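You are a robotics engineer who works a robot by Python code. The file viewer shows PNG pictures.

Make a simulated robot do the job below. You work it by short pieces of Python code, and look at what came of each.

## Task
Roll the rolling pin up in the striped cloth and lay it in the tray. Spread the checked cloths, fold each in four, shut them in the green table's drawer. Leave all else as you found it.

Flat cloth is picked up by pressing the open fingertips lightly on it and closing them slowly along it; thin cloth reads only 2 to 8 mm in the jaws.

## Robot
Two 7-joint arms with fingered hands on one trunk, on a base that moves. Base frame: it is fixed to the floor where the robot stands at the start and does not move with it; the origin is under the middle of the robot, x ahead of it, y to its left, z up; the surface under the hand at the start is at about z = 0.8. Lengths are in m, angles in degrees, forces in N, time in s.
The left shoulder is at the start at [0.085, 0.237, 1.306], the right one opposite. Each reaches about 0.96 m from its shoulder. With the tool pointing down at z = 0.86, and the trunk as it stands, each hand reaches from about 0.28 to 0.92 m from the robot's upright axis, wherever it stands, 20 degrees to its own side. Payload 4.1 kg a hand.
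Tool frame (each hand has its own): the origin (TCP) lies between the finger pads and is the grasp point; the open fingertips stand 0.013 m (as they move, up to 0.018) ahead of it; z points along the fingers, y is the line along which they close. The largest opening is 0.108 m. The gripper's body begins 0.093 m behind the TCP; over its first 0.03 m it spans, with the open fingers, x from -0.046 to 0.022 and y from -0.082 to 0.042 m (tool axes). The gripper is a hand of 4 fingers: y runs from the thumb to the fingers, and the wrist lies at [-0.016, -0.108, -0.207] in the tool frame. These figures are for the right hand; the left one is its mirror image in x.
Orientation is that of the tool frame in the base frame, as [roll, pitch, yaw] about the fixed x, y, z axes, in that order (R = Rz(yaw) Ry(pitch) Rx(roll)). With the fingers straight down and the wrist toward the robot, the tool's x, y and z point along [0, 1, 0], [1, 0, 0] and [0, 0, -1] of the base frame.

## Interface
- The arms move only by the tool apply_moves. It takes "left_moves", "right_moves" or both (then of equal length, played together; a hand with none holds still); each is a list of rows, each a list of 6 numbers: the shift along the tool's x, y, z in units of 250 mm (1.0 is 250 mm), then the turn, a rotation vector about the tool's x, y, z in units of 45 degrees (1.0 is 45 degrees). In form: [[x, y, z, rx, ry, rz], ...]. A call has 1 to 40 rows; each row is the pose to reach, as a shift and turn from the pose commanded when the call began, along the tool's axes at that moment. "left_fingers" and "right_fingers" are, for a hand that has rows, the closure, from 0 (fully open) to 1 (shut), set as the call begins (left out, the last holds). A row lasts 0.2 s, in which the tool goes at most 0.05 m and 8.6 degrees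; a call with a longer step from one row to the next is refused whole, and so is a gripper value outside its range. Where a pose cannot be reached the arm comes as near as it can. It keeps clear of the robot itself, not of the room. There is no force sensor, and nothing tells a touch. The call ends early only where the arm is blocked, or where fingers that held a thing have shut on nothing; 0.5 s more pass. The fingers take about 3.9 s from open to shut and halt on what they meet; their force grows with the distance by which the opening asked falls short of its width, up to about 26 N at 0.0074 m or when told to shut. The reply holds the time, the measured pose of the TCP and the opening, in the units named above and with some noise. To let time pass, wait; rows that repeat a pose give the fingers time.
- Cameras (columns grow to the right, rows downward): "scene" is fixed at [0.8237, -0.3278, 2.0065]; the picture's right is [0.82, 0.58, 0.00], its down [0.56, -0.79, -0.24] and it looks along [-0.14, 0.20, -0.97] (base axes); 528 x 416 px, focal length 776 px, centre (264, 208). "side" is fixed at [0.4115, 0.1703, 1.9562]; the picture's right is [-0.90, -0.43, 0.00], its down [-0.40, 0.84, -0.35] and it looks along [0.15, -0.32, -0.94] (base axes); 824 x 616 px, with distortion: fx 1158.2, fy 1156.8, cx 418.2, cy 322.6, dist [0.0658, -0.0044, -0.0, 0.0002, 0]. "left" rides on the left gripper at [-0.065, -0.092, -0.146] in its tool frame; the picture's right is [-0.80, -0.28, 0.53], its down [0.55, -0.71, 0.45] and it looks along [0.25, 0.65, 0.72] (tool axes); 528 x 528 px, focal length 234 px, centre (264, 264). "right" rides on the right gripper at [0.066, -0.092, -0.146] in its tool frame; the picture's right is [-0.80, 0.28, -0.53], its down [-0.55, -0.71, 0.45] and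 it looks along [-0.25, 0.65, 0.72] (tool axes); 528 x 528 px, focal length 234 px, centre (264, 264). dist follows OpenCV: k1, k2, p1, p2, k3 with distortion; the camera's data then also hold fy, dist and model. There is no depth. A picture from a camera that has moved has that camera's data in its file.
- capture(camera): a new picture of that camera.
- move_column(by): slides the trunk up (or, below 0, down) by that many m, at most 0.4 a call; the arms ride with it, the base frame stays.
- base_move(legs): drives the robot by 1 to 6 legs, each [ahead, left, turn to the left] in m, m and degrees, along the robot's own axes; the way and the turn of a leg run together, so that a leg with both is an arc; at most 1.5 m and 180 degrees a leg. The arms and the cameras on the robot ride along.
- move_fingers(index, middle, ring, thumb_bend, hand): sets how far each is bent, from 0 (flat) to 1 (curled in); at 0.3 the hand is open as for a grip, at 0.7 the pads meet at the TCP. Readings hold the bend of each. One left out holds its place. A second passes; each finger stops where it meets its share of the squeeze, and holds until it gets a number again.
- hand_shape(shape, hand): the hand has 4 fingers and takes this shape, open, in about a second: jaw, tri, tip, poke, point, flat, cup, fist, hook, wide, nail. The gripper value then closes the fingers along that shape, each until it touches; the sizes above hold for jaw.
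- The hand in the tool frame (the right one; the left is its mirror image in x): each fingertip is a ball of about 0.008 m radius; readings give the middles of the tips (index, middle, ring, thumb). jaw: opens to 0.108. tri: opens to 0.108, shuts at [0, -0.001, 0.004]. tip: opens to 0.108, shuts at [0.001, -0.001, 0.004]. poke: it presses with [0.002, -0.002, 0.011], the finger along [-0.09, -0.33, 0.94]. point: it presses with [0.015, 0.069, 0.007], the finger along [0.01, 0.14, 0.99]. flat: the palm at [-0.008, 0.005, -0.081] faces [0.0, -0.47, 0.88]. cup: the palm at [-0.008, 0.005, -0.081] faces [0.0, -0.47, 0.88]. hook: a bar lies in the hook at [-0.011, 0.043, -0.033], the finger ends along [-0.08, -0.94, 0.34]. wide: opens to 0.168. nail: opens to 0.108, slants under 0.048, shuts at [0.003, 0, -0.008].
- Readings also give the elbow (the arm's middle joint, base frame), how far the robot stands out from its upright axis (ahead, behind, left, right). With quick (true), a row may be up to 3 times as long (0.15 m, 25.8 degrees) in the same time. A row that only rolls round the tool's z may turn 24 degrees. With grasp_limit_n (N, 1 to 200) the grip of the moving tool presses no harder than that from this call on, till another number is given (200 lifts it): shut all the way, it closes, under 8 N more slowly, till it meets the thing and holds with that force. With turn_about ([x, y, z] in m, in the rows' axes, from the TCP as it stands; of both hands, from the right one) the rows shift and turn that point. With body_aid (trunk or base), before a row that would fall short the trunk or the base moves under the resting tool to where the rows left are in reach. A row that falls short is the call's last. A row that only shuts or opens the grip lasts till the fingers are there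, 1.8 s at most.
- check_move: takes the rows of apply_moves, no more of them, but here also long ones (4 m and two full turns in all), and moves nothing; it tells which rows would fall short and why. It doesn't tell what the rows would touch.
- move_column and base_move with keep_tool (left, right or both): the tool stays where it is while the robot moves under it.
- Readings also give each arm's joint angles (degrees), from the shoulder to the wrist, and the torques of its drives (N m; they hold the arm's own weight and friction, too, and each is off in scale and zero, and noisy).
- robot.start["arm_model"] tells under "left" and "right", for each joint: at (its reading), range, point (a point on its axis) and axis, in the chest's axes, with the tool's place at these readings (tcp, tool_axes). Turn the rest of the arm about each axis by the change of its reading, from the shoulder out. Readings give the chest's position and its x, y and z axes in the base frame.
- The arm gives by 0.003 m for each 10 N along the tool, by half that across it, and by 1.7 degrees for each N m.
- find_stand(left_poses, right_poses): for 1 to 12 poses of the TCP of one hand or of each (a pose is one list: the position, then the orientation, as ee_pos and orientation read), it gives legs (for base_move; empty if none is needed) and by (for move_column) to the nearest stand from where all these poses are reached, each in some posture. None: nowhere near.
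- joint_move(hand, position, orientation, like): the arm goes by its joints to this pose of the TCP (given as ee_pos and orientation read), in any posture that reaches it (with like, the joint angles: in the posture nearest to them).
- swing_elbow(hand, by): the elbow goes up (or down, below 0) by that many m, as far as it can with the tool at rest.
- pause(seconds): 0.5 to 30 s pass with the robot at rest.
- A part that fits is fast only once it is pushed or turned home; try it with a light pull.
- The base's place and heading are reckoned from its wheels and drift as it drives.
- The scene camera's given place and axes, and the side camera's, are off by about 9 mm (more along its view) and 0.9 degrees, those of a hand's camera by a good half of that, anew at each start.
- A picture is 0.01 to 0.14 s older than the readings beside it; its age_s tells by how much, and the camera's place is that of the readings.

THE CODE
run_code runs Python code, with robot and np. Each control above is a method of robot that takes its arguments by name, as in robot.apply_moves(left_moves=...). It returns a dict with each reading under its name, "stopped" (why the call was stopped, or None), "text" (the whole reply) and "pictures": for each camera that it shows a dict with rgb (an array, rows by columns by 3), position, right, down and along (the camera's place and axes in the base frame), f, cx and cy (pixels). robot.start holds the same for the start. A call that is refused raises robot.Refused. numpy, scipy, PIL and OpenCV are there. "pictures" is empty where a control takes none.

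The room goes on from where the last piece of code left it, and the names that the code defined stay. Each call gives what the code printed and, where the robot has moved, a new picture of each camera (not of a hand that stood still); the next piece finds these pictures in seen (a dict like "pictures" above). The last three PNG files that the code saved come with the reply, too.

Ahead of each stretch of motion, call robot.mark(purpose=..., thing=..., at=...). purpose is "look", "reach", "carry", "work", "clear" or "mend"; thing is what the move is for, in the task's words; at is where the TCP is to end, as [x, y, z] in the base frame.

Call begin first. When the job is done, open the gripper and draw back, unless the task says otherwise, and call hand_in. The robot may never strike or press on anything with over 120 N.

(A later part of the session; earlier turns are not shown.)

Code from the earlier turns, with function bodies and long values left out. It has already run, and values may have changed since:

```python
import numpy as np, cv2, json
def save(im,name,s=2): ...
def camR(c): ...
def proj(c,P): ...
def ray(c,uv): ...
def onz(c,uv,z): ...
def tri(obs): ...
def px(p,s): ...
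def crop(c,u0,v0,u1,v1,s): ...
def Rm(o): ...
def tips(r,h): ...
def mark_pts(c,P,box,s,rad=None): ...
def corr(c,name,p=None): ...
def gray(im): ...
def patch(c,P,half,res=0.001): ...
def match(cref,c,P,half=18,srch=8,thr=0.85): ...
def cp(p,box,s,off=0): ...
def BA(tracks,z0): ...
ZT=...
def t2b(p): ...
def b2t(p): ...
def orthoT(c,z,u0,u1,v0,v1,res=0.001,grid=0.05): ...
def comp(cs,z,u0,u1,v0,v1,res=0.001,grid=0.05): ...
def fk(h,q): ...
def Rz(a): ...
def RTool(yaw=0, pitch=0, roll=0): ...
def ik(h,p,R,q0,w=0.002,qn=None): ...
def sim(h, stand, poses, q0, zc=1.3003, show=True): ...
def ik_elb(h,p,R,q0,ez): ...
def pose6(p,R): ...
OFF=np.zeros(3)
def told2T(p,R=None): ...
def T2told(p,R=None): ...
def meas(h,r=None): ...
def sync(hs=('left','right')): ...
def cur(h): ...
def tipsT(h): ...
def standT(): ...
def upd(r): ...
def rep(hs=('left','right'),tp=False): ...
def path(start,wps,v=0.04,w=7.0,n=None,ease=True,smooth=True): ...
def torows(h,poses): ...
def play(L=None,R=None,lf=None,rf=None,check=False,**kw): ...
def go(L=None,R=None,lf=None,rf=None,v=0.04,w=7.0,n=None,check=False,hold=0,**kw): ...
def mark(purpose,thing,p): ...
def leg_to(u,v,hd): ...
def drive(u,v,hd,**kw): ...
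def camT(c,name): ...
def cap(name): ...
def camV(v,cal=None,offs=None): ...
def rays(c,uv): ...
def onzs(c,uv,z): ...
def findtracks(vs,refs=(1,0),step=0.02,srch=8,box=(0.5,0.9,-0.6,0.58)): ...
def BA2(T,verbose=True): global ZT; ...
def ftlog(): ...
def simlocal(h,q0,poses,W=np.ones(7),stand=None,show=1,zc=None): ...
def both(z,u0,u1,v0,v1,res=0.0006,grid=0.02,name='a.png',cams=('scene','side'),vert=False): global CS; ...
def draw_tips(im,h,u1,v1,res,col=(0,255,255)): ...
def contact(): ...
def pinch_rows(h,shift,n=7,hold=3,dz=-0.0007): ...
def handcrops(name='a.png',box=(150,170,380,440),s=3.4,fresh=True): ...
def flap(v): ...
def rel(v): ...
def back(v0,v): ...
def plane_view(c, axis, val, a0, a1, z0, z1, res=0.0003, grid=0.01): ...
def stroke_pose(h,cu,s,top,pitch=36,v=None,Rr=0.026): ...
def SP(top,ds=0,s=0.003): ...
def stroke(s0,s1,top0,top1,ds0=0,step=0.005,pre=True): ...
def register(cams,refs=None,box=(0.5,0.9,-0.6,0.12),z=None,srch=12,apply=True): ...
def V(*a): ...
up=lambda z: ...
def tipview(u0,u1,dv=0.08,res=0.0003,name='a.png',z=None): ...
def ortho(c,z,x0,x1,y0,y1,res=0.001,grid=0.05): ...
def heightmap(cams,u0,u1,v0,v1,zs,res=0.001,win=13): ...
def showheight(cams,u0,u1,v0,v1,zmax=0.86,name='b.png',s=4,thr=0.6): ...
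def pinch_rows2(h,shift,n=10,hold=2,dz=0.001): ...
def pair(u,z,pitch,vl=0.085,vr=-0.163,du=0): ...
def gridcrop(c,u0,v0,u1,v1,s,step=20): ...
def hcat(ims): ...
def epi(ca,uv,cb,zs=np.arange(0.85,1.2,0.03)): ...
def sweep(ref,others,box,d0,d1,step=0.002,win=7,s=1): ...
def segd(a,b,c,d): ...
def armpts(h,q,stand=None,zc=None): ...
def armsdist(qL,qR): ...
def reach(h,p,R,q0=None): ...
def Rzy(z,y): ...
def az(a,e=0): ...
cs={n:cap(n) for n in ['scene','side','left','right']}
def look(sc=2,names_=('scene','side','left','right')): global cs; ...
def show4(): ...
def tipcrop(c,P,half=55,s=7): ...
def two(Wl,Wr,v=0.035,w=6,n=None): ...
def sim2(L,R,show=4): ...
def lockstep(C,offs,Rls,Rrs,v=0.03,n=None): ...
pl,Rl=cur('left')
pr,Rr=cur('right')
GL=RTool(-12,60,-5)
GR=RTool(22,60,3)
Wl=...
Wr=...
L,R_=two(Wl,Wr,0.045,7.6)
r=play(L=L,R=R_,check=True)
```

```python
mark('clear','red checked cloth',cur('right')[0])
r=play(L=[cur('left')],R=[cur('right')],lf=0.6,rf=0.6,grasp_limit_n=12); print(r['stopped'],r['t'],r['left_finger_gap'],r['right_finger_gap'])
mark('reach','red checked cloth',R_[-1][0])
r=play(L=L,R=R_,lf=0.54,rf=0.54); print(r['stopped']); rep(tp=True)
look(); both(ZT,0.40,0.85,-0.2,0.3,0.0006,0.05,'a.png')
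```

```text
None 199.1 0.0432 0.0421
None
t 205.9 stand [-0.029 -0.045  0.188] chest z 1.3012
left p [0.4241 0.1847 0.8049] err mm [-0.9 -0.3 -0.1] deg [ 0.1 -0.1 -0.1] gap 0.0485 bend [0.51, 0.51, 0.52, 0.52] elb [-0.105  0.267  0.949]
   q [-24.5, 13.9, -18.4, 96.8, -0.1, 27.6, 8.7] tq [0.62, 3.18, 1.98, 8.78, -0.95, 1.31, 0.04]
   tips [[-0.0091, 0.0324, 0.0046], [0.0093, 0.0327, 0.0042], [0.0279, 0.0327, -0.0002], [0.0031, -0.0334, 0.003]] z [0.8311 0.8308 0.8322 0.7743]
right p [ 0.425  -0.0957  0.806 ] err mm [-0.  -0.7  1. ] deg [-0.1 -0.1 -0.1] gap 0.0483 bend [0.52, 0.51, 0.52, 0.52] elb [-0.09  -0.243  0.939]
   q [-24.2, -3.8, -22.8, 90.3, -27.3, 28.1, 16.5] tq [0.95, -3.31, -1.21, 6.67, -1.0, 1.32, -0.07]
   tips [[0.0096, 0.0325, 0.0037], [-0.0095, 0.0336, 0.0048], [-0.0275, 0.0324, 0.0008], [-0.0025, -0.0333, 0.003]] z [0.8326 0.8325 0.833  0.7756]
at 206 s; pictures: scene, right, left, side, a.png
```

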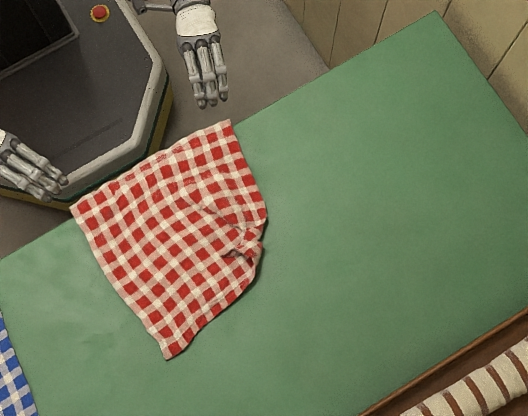

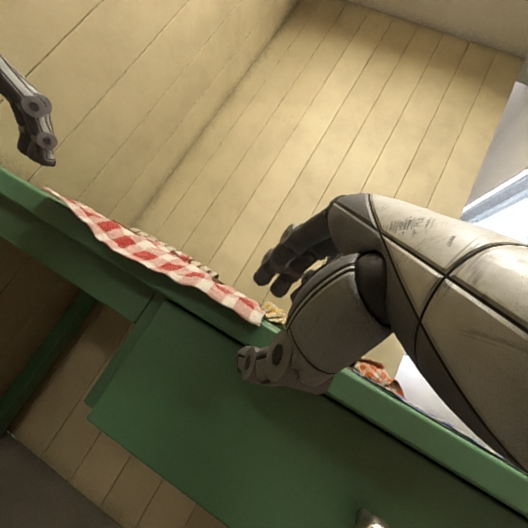

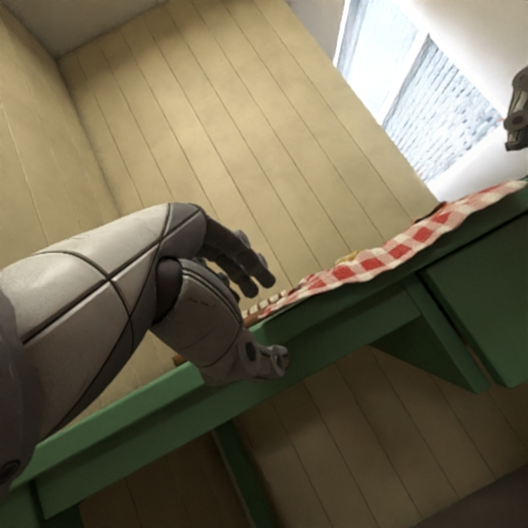

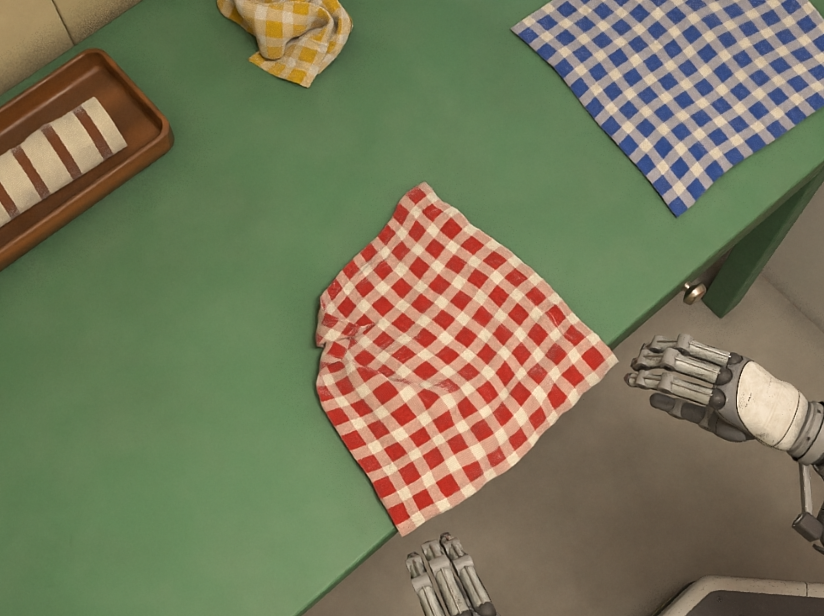

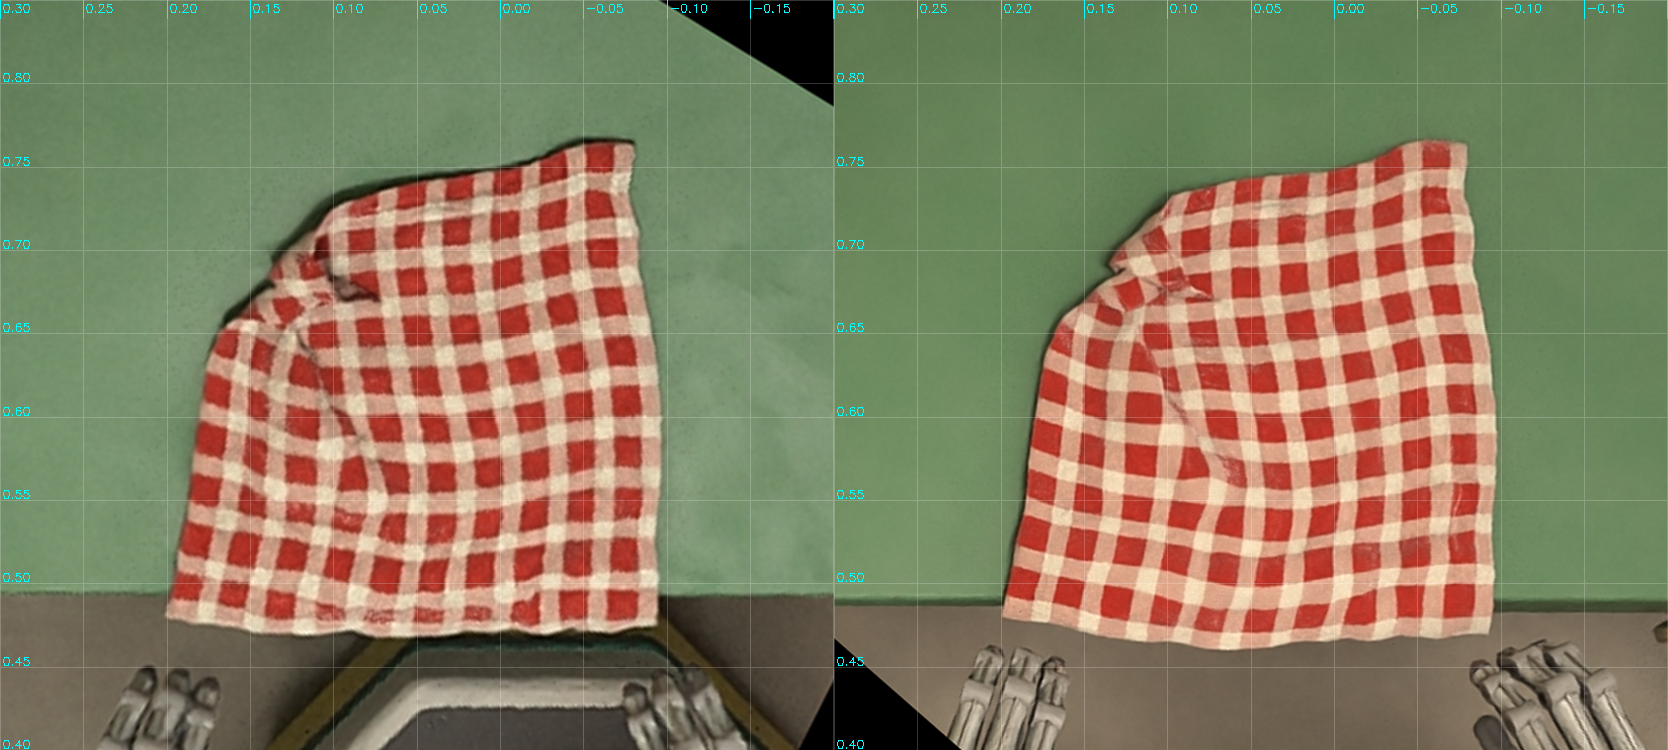

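```python
DRV={n:cs[n] for n in cs}
a=plane_view(cs['right'],'u',0.493,-0.32,0.30,0.62,0.86,0.0004,0.02); b=plane_view(cs['left'],'u',0.493,-0.32,0.30,0.62,0.86,0.0004,0.02)
save(np.vstack([a,b]),'a.png',1)
print('knob',tri([(cs['side'],(693,294)),(cs['right'],(372,523))]))
print('Rcorner',tri([(cs['side'],(618.5,365)),(cs['scene'],(70,209))]),'Lcorner',tri([(cs['side'],(402,536)),(cs['scene'],(230.5,119))]))
for h in ('left','right'):
    tp=tipsT(h); print(np.round(tp,4))
save(hcat([tipcrop(cs['scene'],tipsT('left'),50,7),tipcrop(cs['side'],tipsT('right'),70,5)]),'b.png',1)
```

```text
knob (array([ 0.485 , -0.2505,  0.7059]), [array([ 0.2, -0. ]), array([-0.2, -0.1])])
Rcorner (array([ 0.4702, -0.0966,  0.7796]), [array([-1.2,  0.4]), array([-0.8, -0.1])]) Lcorner (array([0.4814, 0.2008, 0.8032]), [array([-2.1,  0.6]), array([-1.3,  0. ])])
[[0.4411 0.1713 0.8311]
 [0.4461 0.189  0.8308]
 [0.4477 0.208  0.8322]
 [0.4112 0.1904 0.7743]]
[[ 0.4389 -0.0795  0.8326]
 [ 0.4482 -0.0963  0.8325]
 [ 0.452  -0.1144  0.833 ]
 [ 0.413  -0.1031  0.7756]]
at 206 s; pictures: a.png, b.png
```

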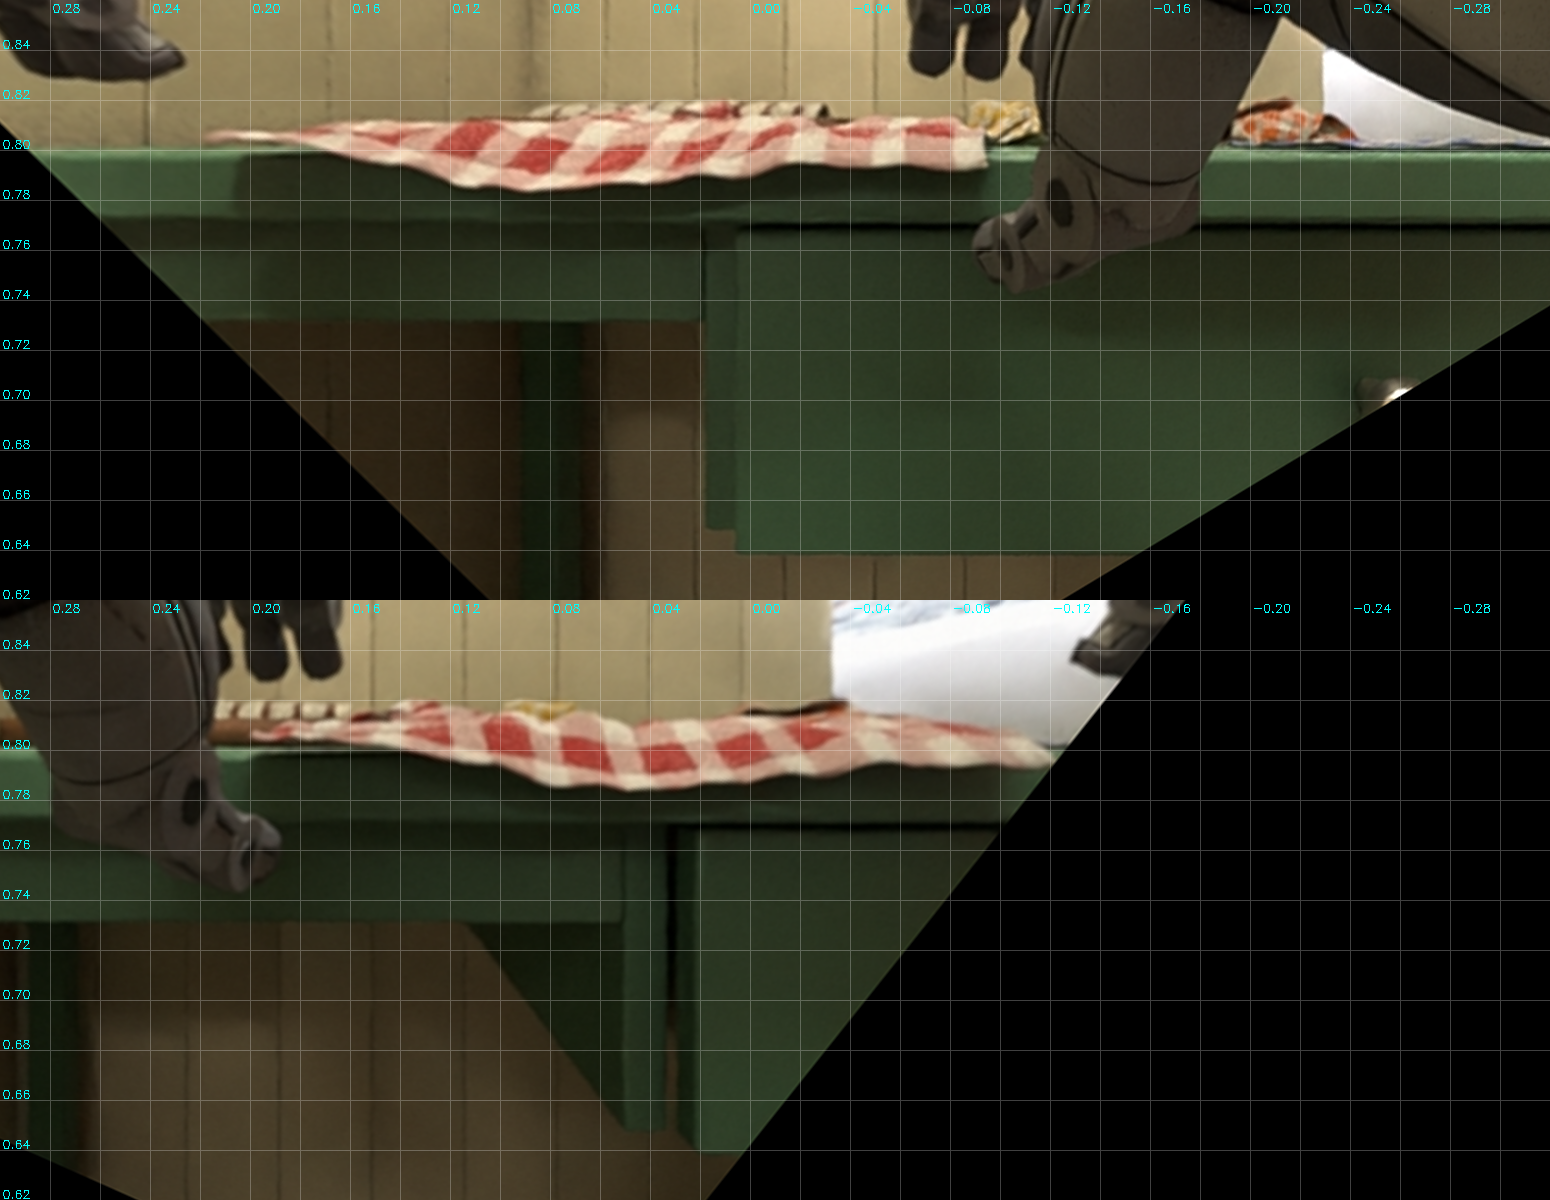

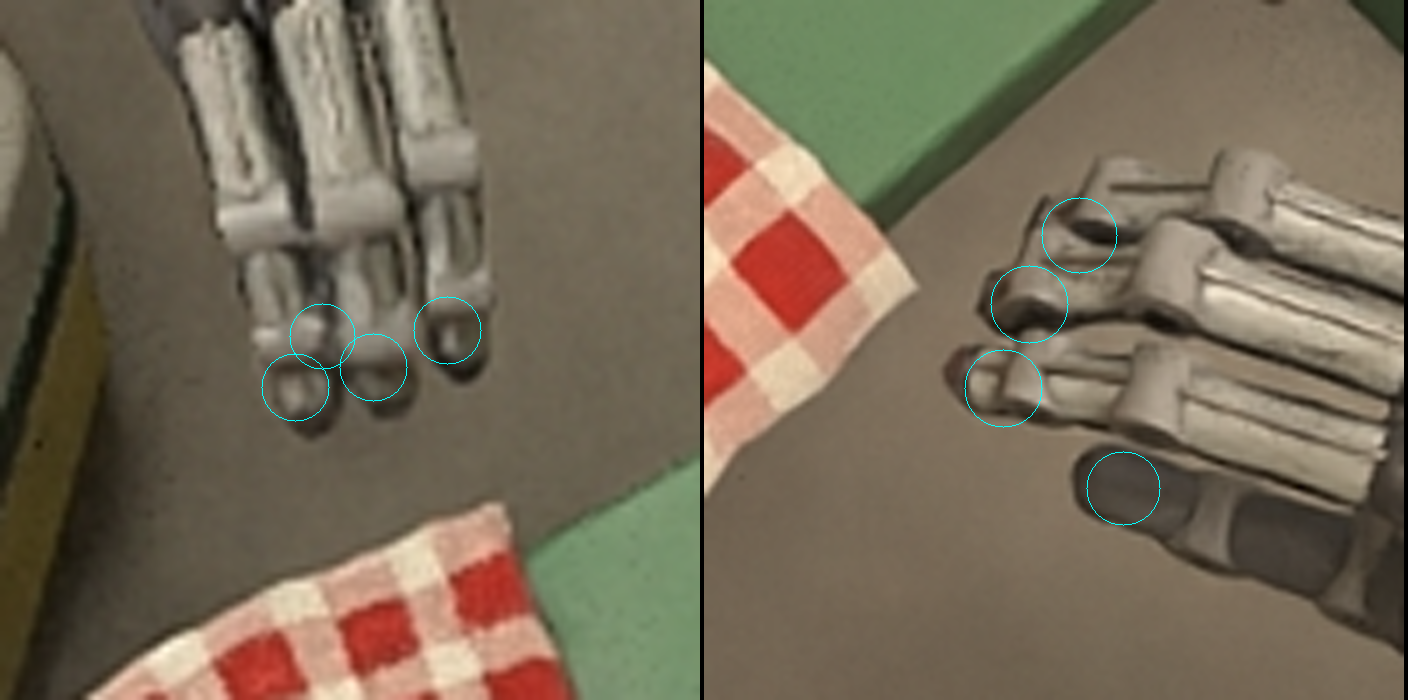

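```python
OFF[0]+=0.002; OFF[1]+=0.001
def edge_rows(h,v,R,u_touch=0.507,u_end=0.493,gap=0.04,zt=0.8105,napp=4):
    s=gap/2+0.008; f=R[:,1]*s+R[:,2]*0.004   # finger-row centre from TCP
    pA=V(u_touch-f[0],v-f[1]*0.3,0.800); pB=V(pA[0],pA[1],zt-f[2]); pC=pB+V(u_end-u_touch,0,0)
    P=path(cur(h),[(pA-V(0.03,0,0)+V(0,-0.03*R[1,2]/R[0,2],0),R),(pA,R)],0.03,6,n=napp)
    return P+[((pA+pB)/2,R),(pB,R),(pB,R),(pB+(pC-pB)*0.4,R),(pB+(pC-pB)*0.8,R),(pC,R)]
L=edge_rows('left',0.181,GL,0.508,0.491); R_=edge_rows('right',-0.074,GR,0.505,0.493)
print(L[-1][0],R_[-1][0])
mark('reach','red checked cloth',R_[-1][0])
r=play(L=L,R=R_,lf=0.63,rf=0.63); print(r['stopped']); rep(tp=True)
look(); both(ZT,0.42,0.60,-0.15,0.25,0.0005,0.02,'a.png')
save(hcat([tipcrop(cs['left'],tipsT('left'),90,4),tipcrop(cs['right'],tipsT('right'),90,4)]),'b.png',1)
```

```text
[0.474  0.1822 0.7882] [ 0.4769 -0.076   0.7882]
None
t 208.4 stand [-0.027 -0.044  0.188] chest z 1.3008
left p [0.4743 0.182  0.7879] err mm [ 0.3 -0.2 -0.3] deg [ 0.1 -0.1 -0.1] gap 0.0407 bend [0.55, 0.55, 0.55, 0.55] elb [-0.054  0.265  0.933]
   q [-17.4, 12.7, -18.1, 89.6, 1.4, 27.7, 8.3] tq [3.46, 2.91, 1.51, 8.5, -0.94, 1.28, 0.22]
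   tips [[-0.0095, 0.0286, 0.0036], [0.01, 0.0287, 0.0044], [0.0283, 0.0281, 0.0008], [0.0025, -0.0283, 0.0027]] z [0.8113 0.8102 0.8107 0.7619]
right p [ 0.477  -0.0767  0.7885] err mm [ 0.1 -0.6  0.3] deg [-0.1 -0.1 -0.1] gap 0.04 bend [0.55, 0.55, 0.56, 0.55] elb [-0.033 -0.259  0.923]
   q [-15.2, -1.5, -27.4, 85.4, -7.8, 24.2, 1.5] tq [3.04, -3.74, -0.38, 6.93, -1.19, 1.27, -0.03]
   tips [[0.0096, 0.0275, 0.0036], [-0.009, 0.0277, 0.0036], [-0.0279, 0.0283, 0.0005], [-0.0022, -0.0275, 0.0024]] z [0.8108 0.8105 0.8121 0.7634]
at 208 s; pictures: scene, right, left, side, a.png, b.png
```

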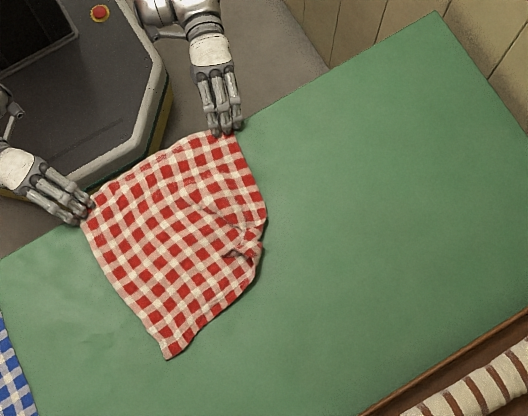

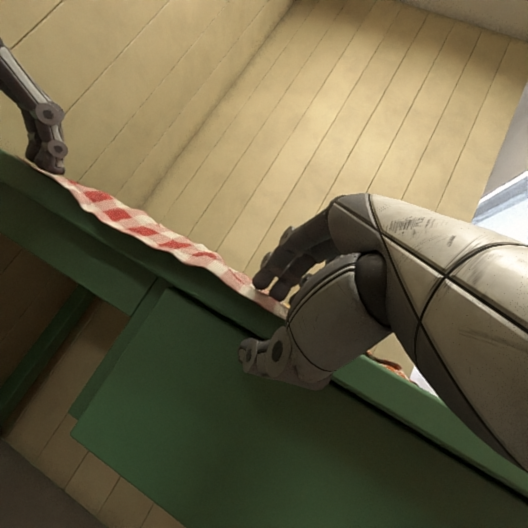

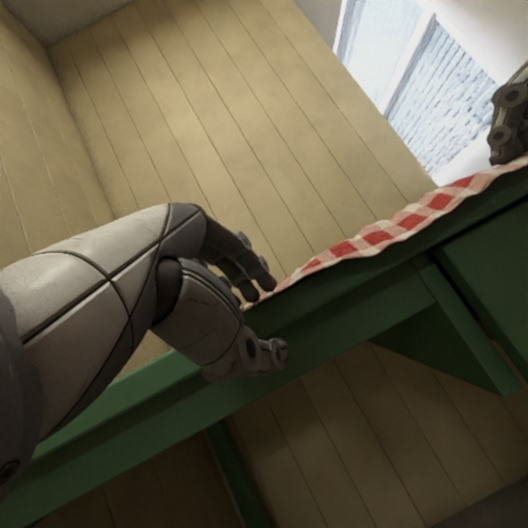

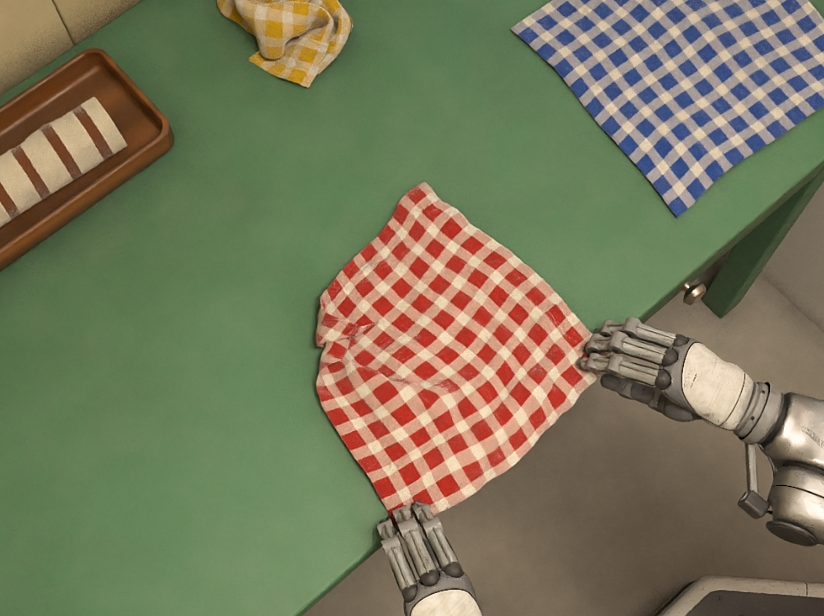

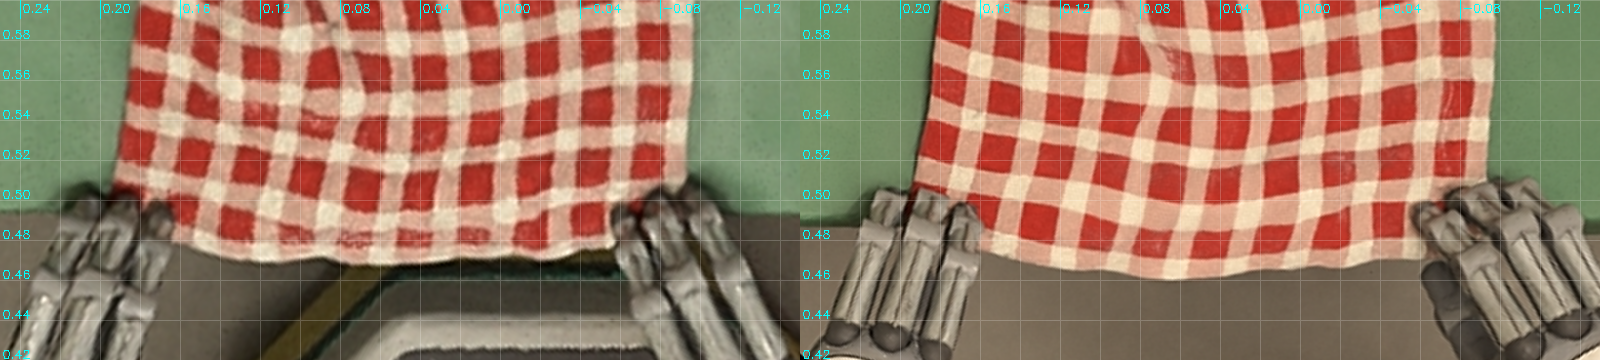

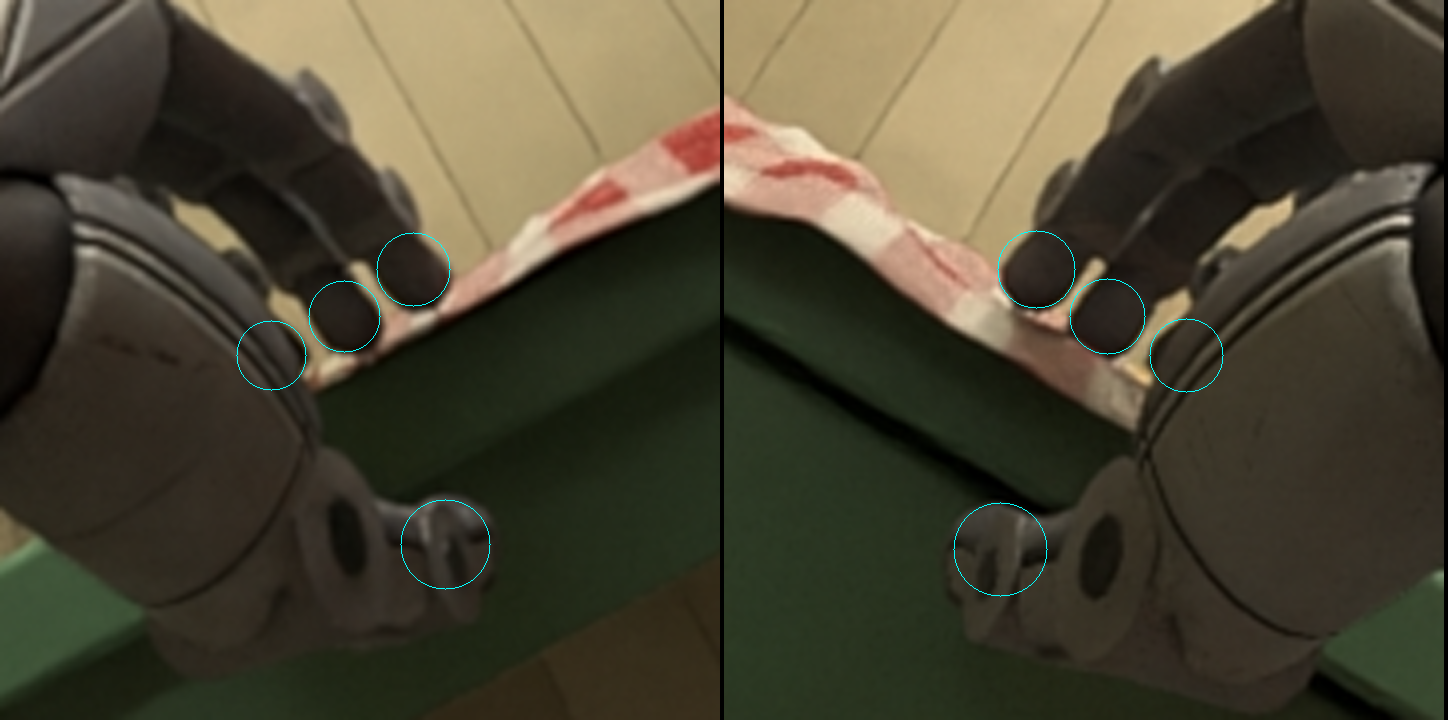

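```python
def stroke(h,du,dz,back):
    p,R=cur(h); a=p+V(du,0,0.003); b=p+V(du,0,dz)
    return [(p+V(du*0.4,0,0.004),R),(a,R),(b,R),(b,R),(b+V(-back*0.35,0,0),R),(b+V(-back*0.75,0,0),R),(b+V(-back,0,0),R)]
L=stroke('left',0.018,-0.0028,0.016); R_=stroke('right',0.012,-0.0028,0.011)
mark('mend','red checked cloth',R_[-1][0])
r=play(L=L,R=R_); print(r['stopped']); rep(tp=True)
look(); both(ZT,0.42,0.60,-0.15,0.25,0.0005,0.02,'a.png')
save(hcat([tipcrop(cs['left'],tipsT('left'),90,4),tipcrop(cs['right'],tipsT('right'),90,4)]),'b.png',1)
```

```text
None
t 210.3 stand [-0.027 -0.044  0.188] chest z 1.3008
left p [0.4762 0.1822 0.7861] err mm [ 0.2 -0.   0.7] deg [ 0.1 -0.1 -0.1] gap 0.0407 bend [0.55, 0.55, 0.55, 0.55] elb [-0.051  0.265  0.933]
   q [-17.0, 12.7, -18.1, 89.0, 1.5, 27.9, 8.2] tq [2.29, 2.9, 0.96, 7.75, -0.9, 1.06, 0.05]
   tips [[-0.0095, 0.0286, 0.0036], [0.0093, 0.0279, 0.0044], [0.0283, 0.0281, 0.0008], [0.0025, -0.0283, 0.0027]] z [0.8095 0.8077 0.8089 0.7601]
right p [ 0.4782 -0.0766  0.7863] err mm [ 0.3 -0.6  0.9] deg [-0.1 -0.1 -0.1] gap 0.0416 bend [0.55, 0.55, 0.56, 0.55] elb [-0.031 -0.259  0.923]
   q [-14.9, -1.5, -27.3, 84.8, -7.6, 24.5, 1.4] tq [2.46, -3.69, -0.88, 6.15, -1.18, 1.16, -0.06]
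   tips [[0.0096, 0.0275, 0.0036], [-0.0096, 0.0282, 0.0046], [-0.0279, 0.0283, 0.0005], [-0.0022, -0.0275, 0.0024]] z [0.8086 0.8082 0.8099 0.7612]
at 211 s; pictures: scene, side, a.png, b.png
```

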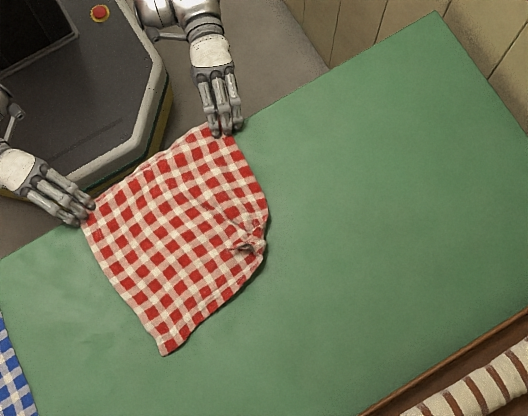

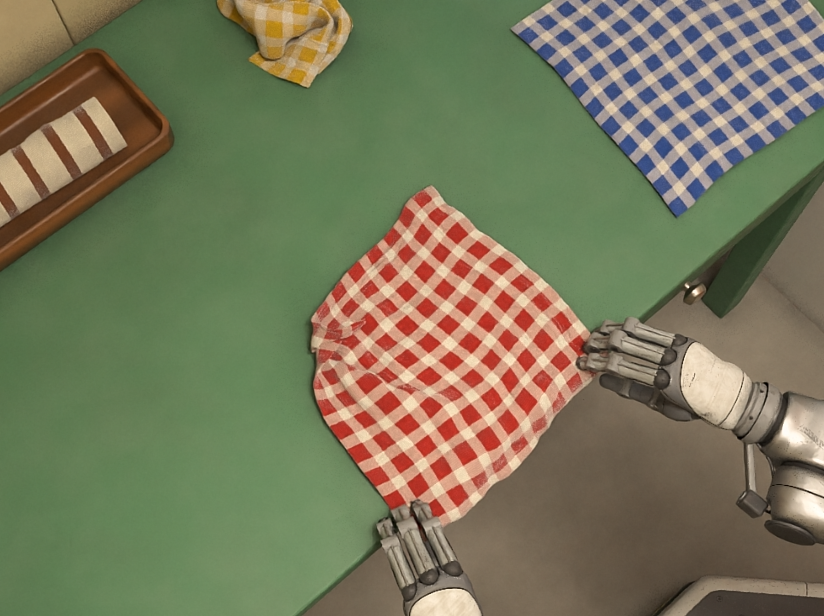

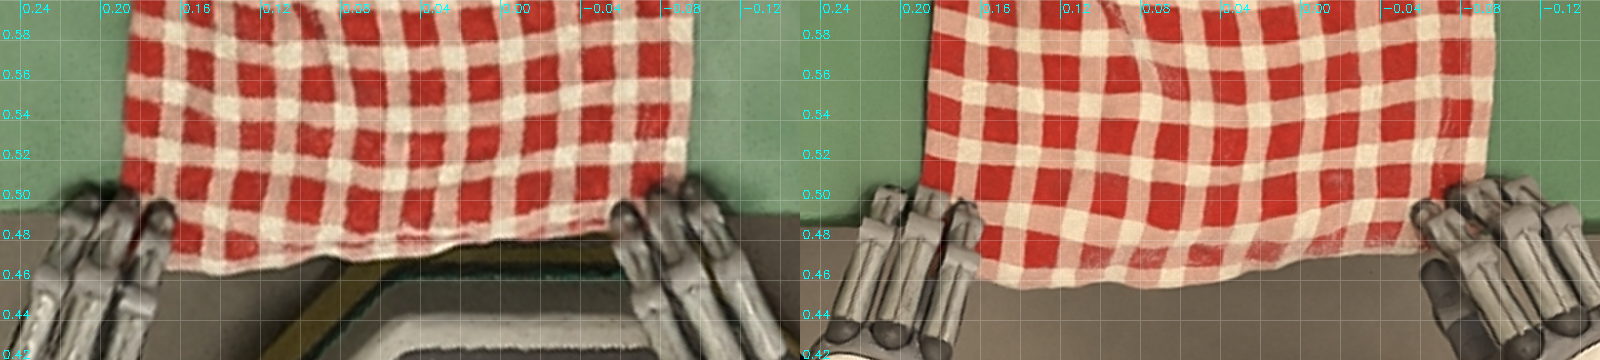

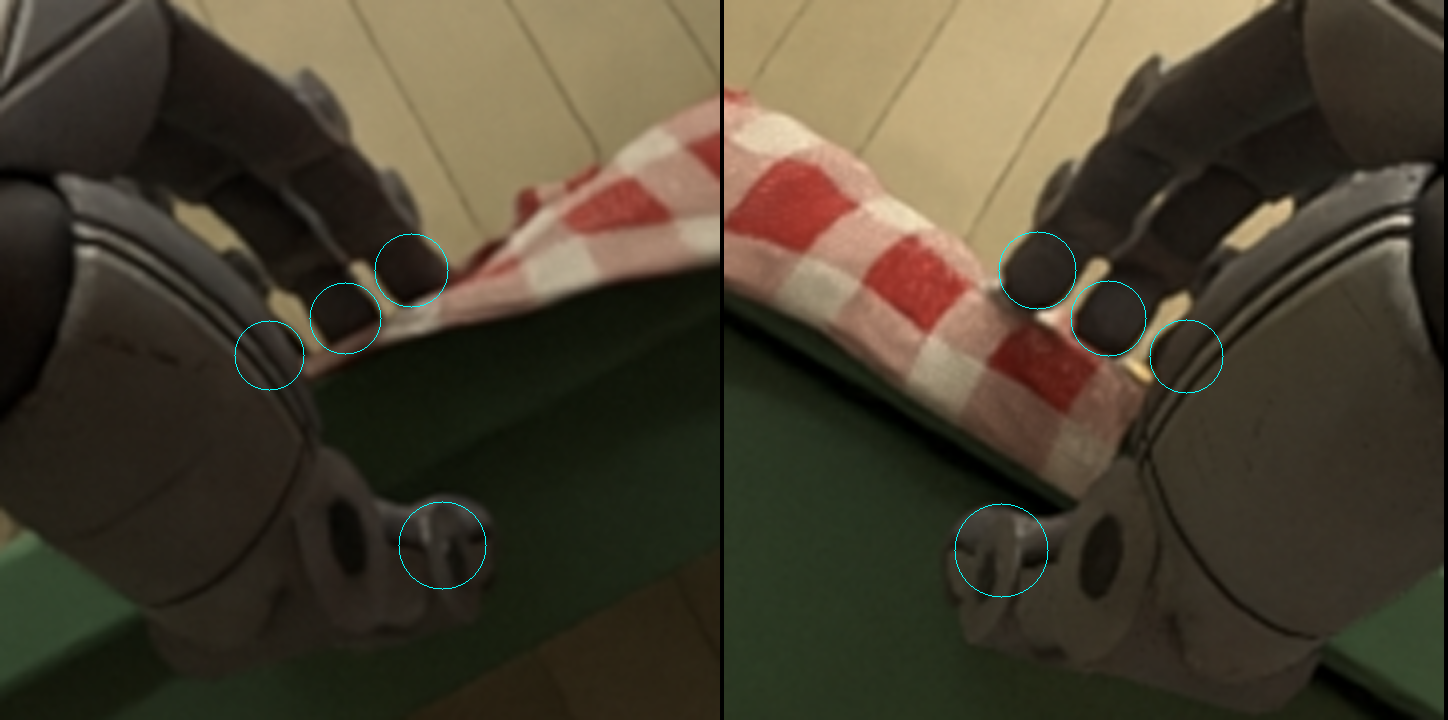

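```python
def by_thumb(R,th,s,x=0.0): return np.array(th)+R[:,1]*s-R[:,2]*0.003
def thumb_up(h,v,R,gap=0.04,z0=0.775,z1=0.808,u=0.482,rate=0.012):
    s0=gap/2+0.008; rows=[]
    n=int(np.ceil((s0-0.006)/rate/0.2))
    for k in range(1,n+3):
        s=max(0.006,s0-rate*(0.2*k+0.25)); f=(s0-s)/(s0-0.006)
        rows.append((by_thumb(R,V(u-0.003*f**3,v,z0+(z1-z0)*f),s),R))
    return rows
pre=lambda h,v,R:[(by_thumb(R,V(0.474,v,0.7645),0.028),R),(by_thumb(R,V(0.4815,v,0.766),0.028),R),(by_thumb(R,V(0.482,v,0.775),0.028),R)]
mark('reach','red checked cloth',V(0.485,-0.077,0.812))
r=play(L=pre('left',0.177,GL),R=pre('right',-0.077,GR)); print(r['stopped']); print(np.round(tipsT('left'),4),np.round(tipsT('right'),4))
look()
save(hcat([tipcrop(cs['left'],tipsT('left'),90,4),tipcrop(cs['right'],tipsT('right'),90,4)]),'b.png',1)
```

```text
None
[[0.5073 0.162  0.8244]
 [0.513  0.1799 0.8226]
 [0.5154 0.199  0.8238]
 [0.4821 0.1792 0.7741]] [[ 0.5044 -0.0584  0.8235]
 [ 0.513  -0.0767  0.8221]
 [ 0.5179 -0.0935  0.8247]
 [ 0.4823 -0.0794  0.7748]]
at 212 s; pictures: scene, right, left, side, b.png
```

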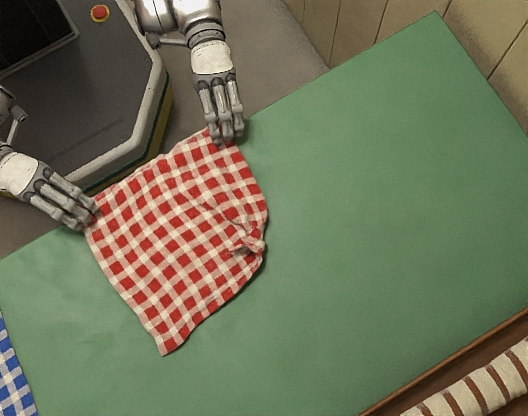

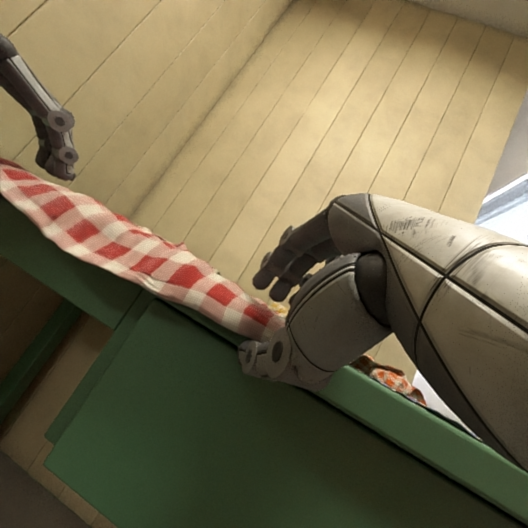

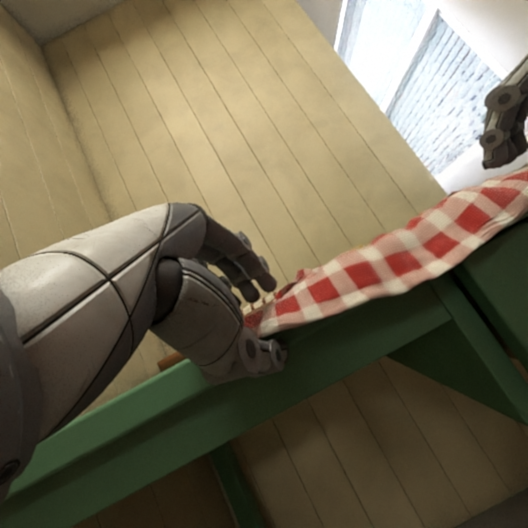

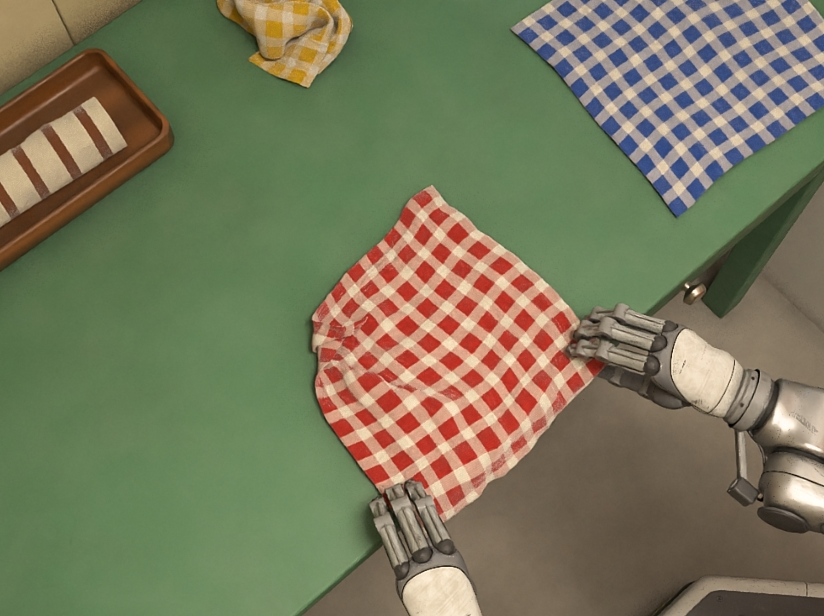

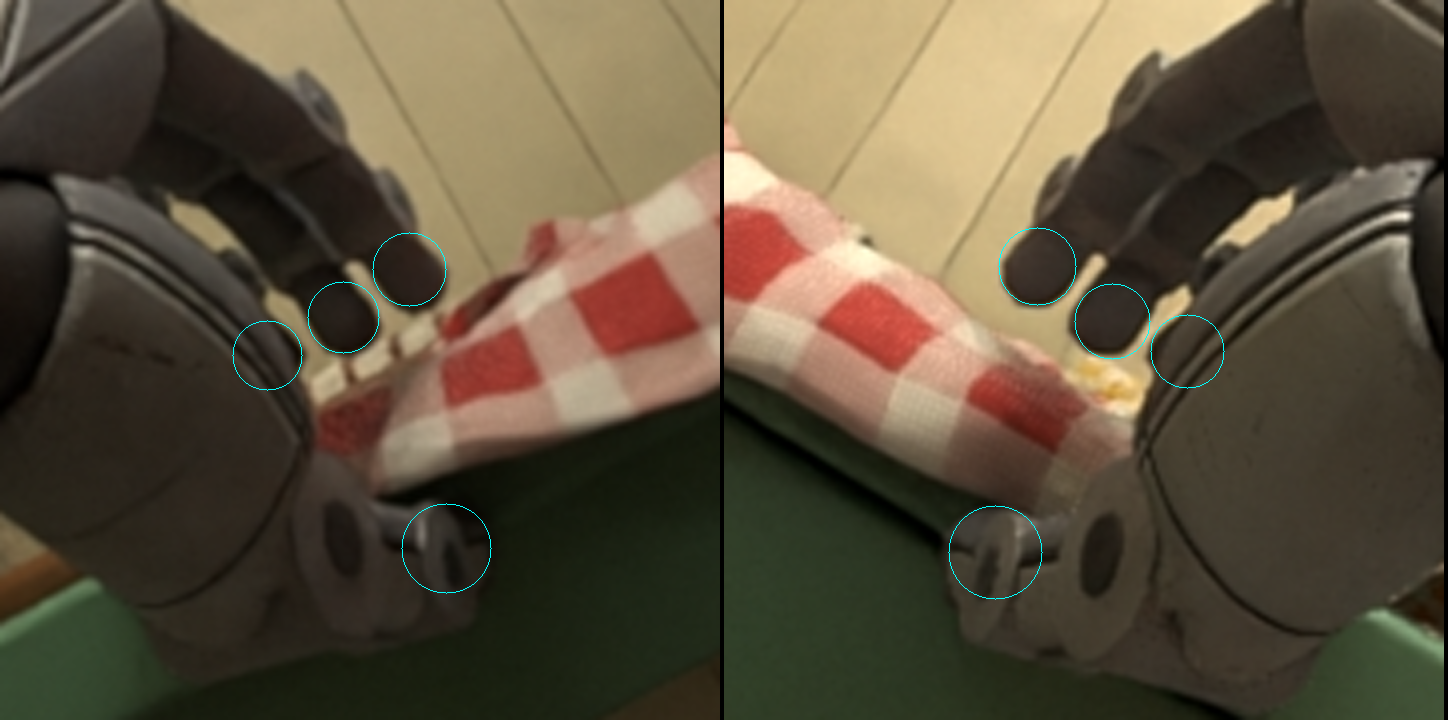

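```python
L=thumb_up('left',0.177,GL); R_=thumb_up('right',-0.077,GR)
r=play(L=L,R=R_,lf=1.0,rf=1.0,grasp_limit_n=7); print(r['stopped']); rep(tp=True)
look()
save(hcat([tipcrop(cs['left'],tipsT('left'),90,4),tipcrop(cs['right'],tipsT('right'),90,4)]),'b.png',1)
both(ZT,0.42,0.60,-0.15,0.25,0.0005,0.02,'a.png')
```

```text
None
t 214.7 stand [-0.027 -0.044  0.188] chest z 1.3014
left p [0.4792 0.1766 0.8147] err mm [-0.3 -0.6  0. ] deg [ 0.1 -0.1 -0.1] gap 0.0 bend [0.7, 0.71, 0.72, 0.7] elb [-0.059  0.263  0.935]
   q [-18.1, 12.5, -17.8, 94.8, 0.3, 23.1, 9.0] tq [3.24, 1.98, 0.72, 7.82, -0.85, 1.15, 0.07]
   tips [[-0.0093, 0.0017, 0.0039], [0.0093, 0.0017, 0.004], [0.0277, -0.0004, 0.0006], [-0.0001, -0.0123, 0.005]] z [0.8146 0.8138 0.8129 0.8016]
right p [ 0.4799 -0.0775  0.815 ] err mm [ 0.4 -0.5  0.3] deg [-0.1 -0.1 -0.1] gap 0.0 bend [0.7, 0.71, 0.72, 0.7] elb [-0.038 -0.268  0.924]
   q [-15.8, -0.1, -28.8, 91.4, -5.2, 19.2, -0.3] tq [2.23, -4.04, -0.61, 7.06, -1.25, 1.4, -0.07]
   tips [[0.0094, 0.0009, 0.0042], [-0.0101, 0.0013, 0.0054], [-0.0278, -0.0001, -0.0002], [-0.0001, -0.0114, 0.0043]] z [0.8139 0.8132 0.8143 0.803 ]
at 215 s; pictures: scene, right, left, side, b.png, a.png
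```

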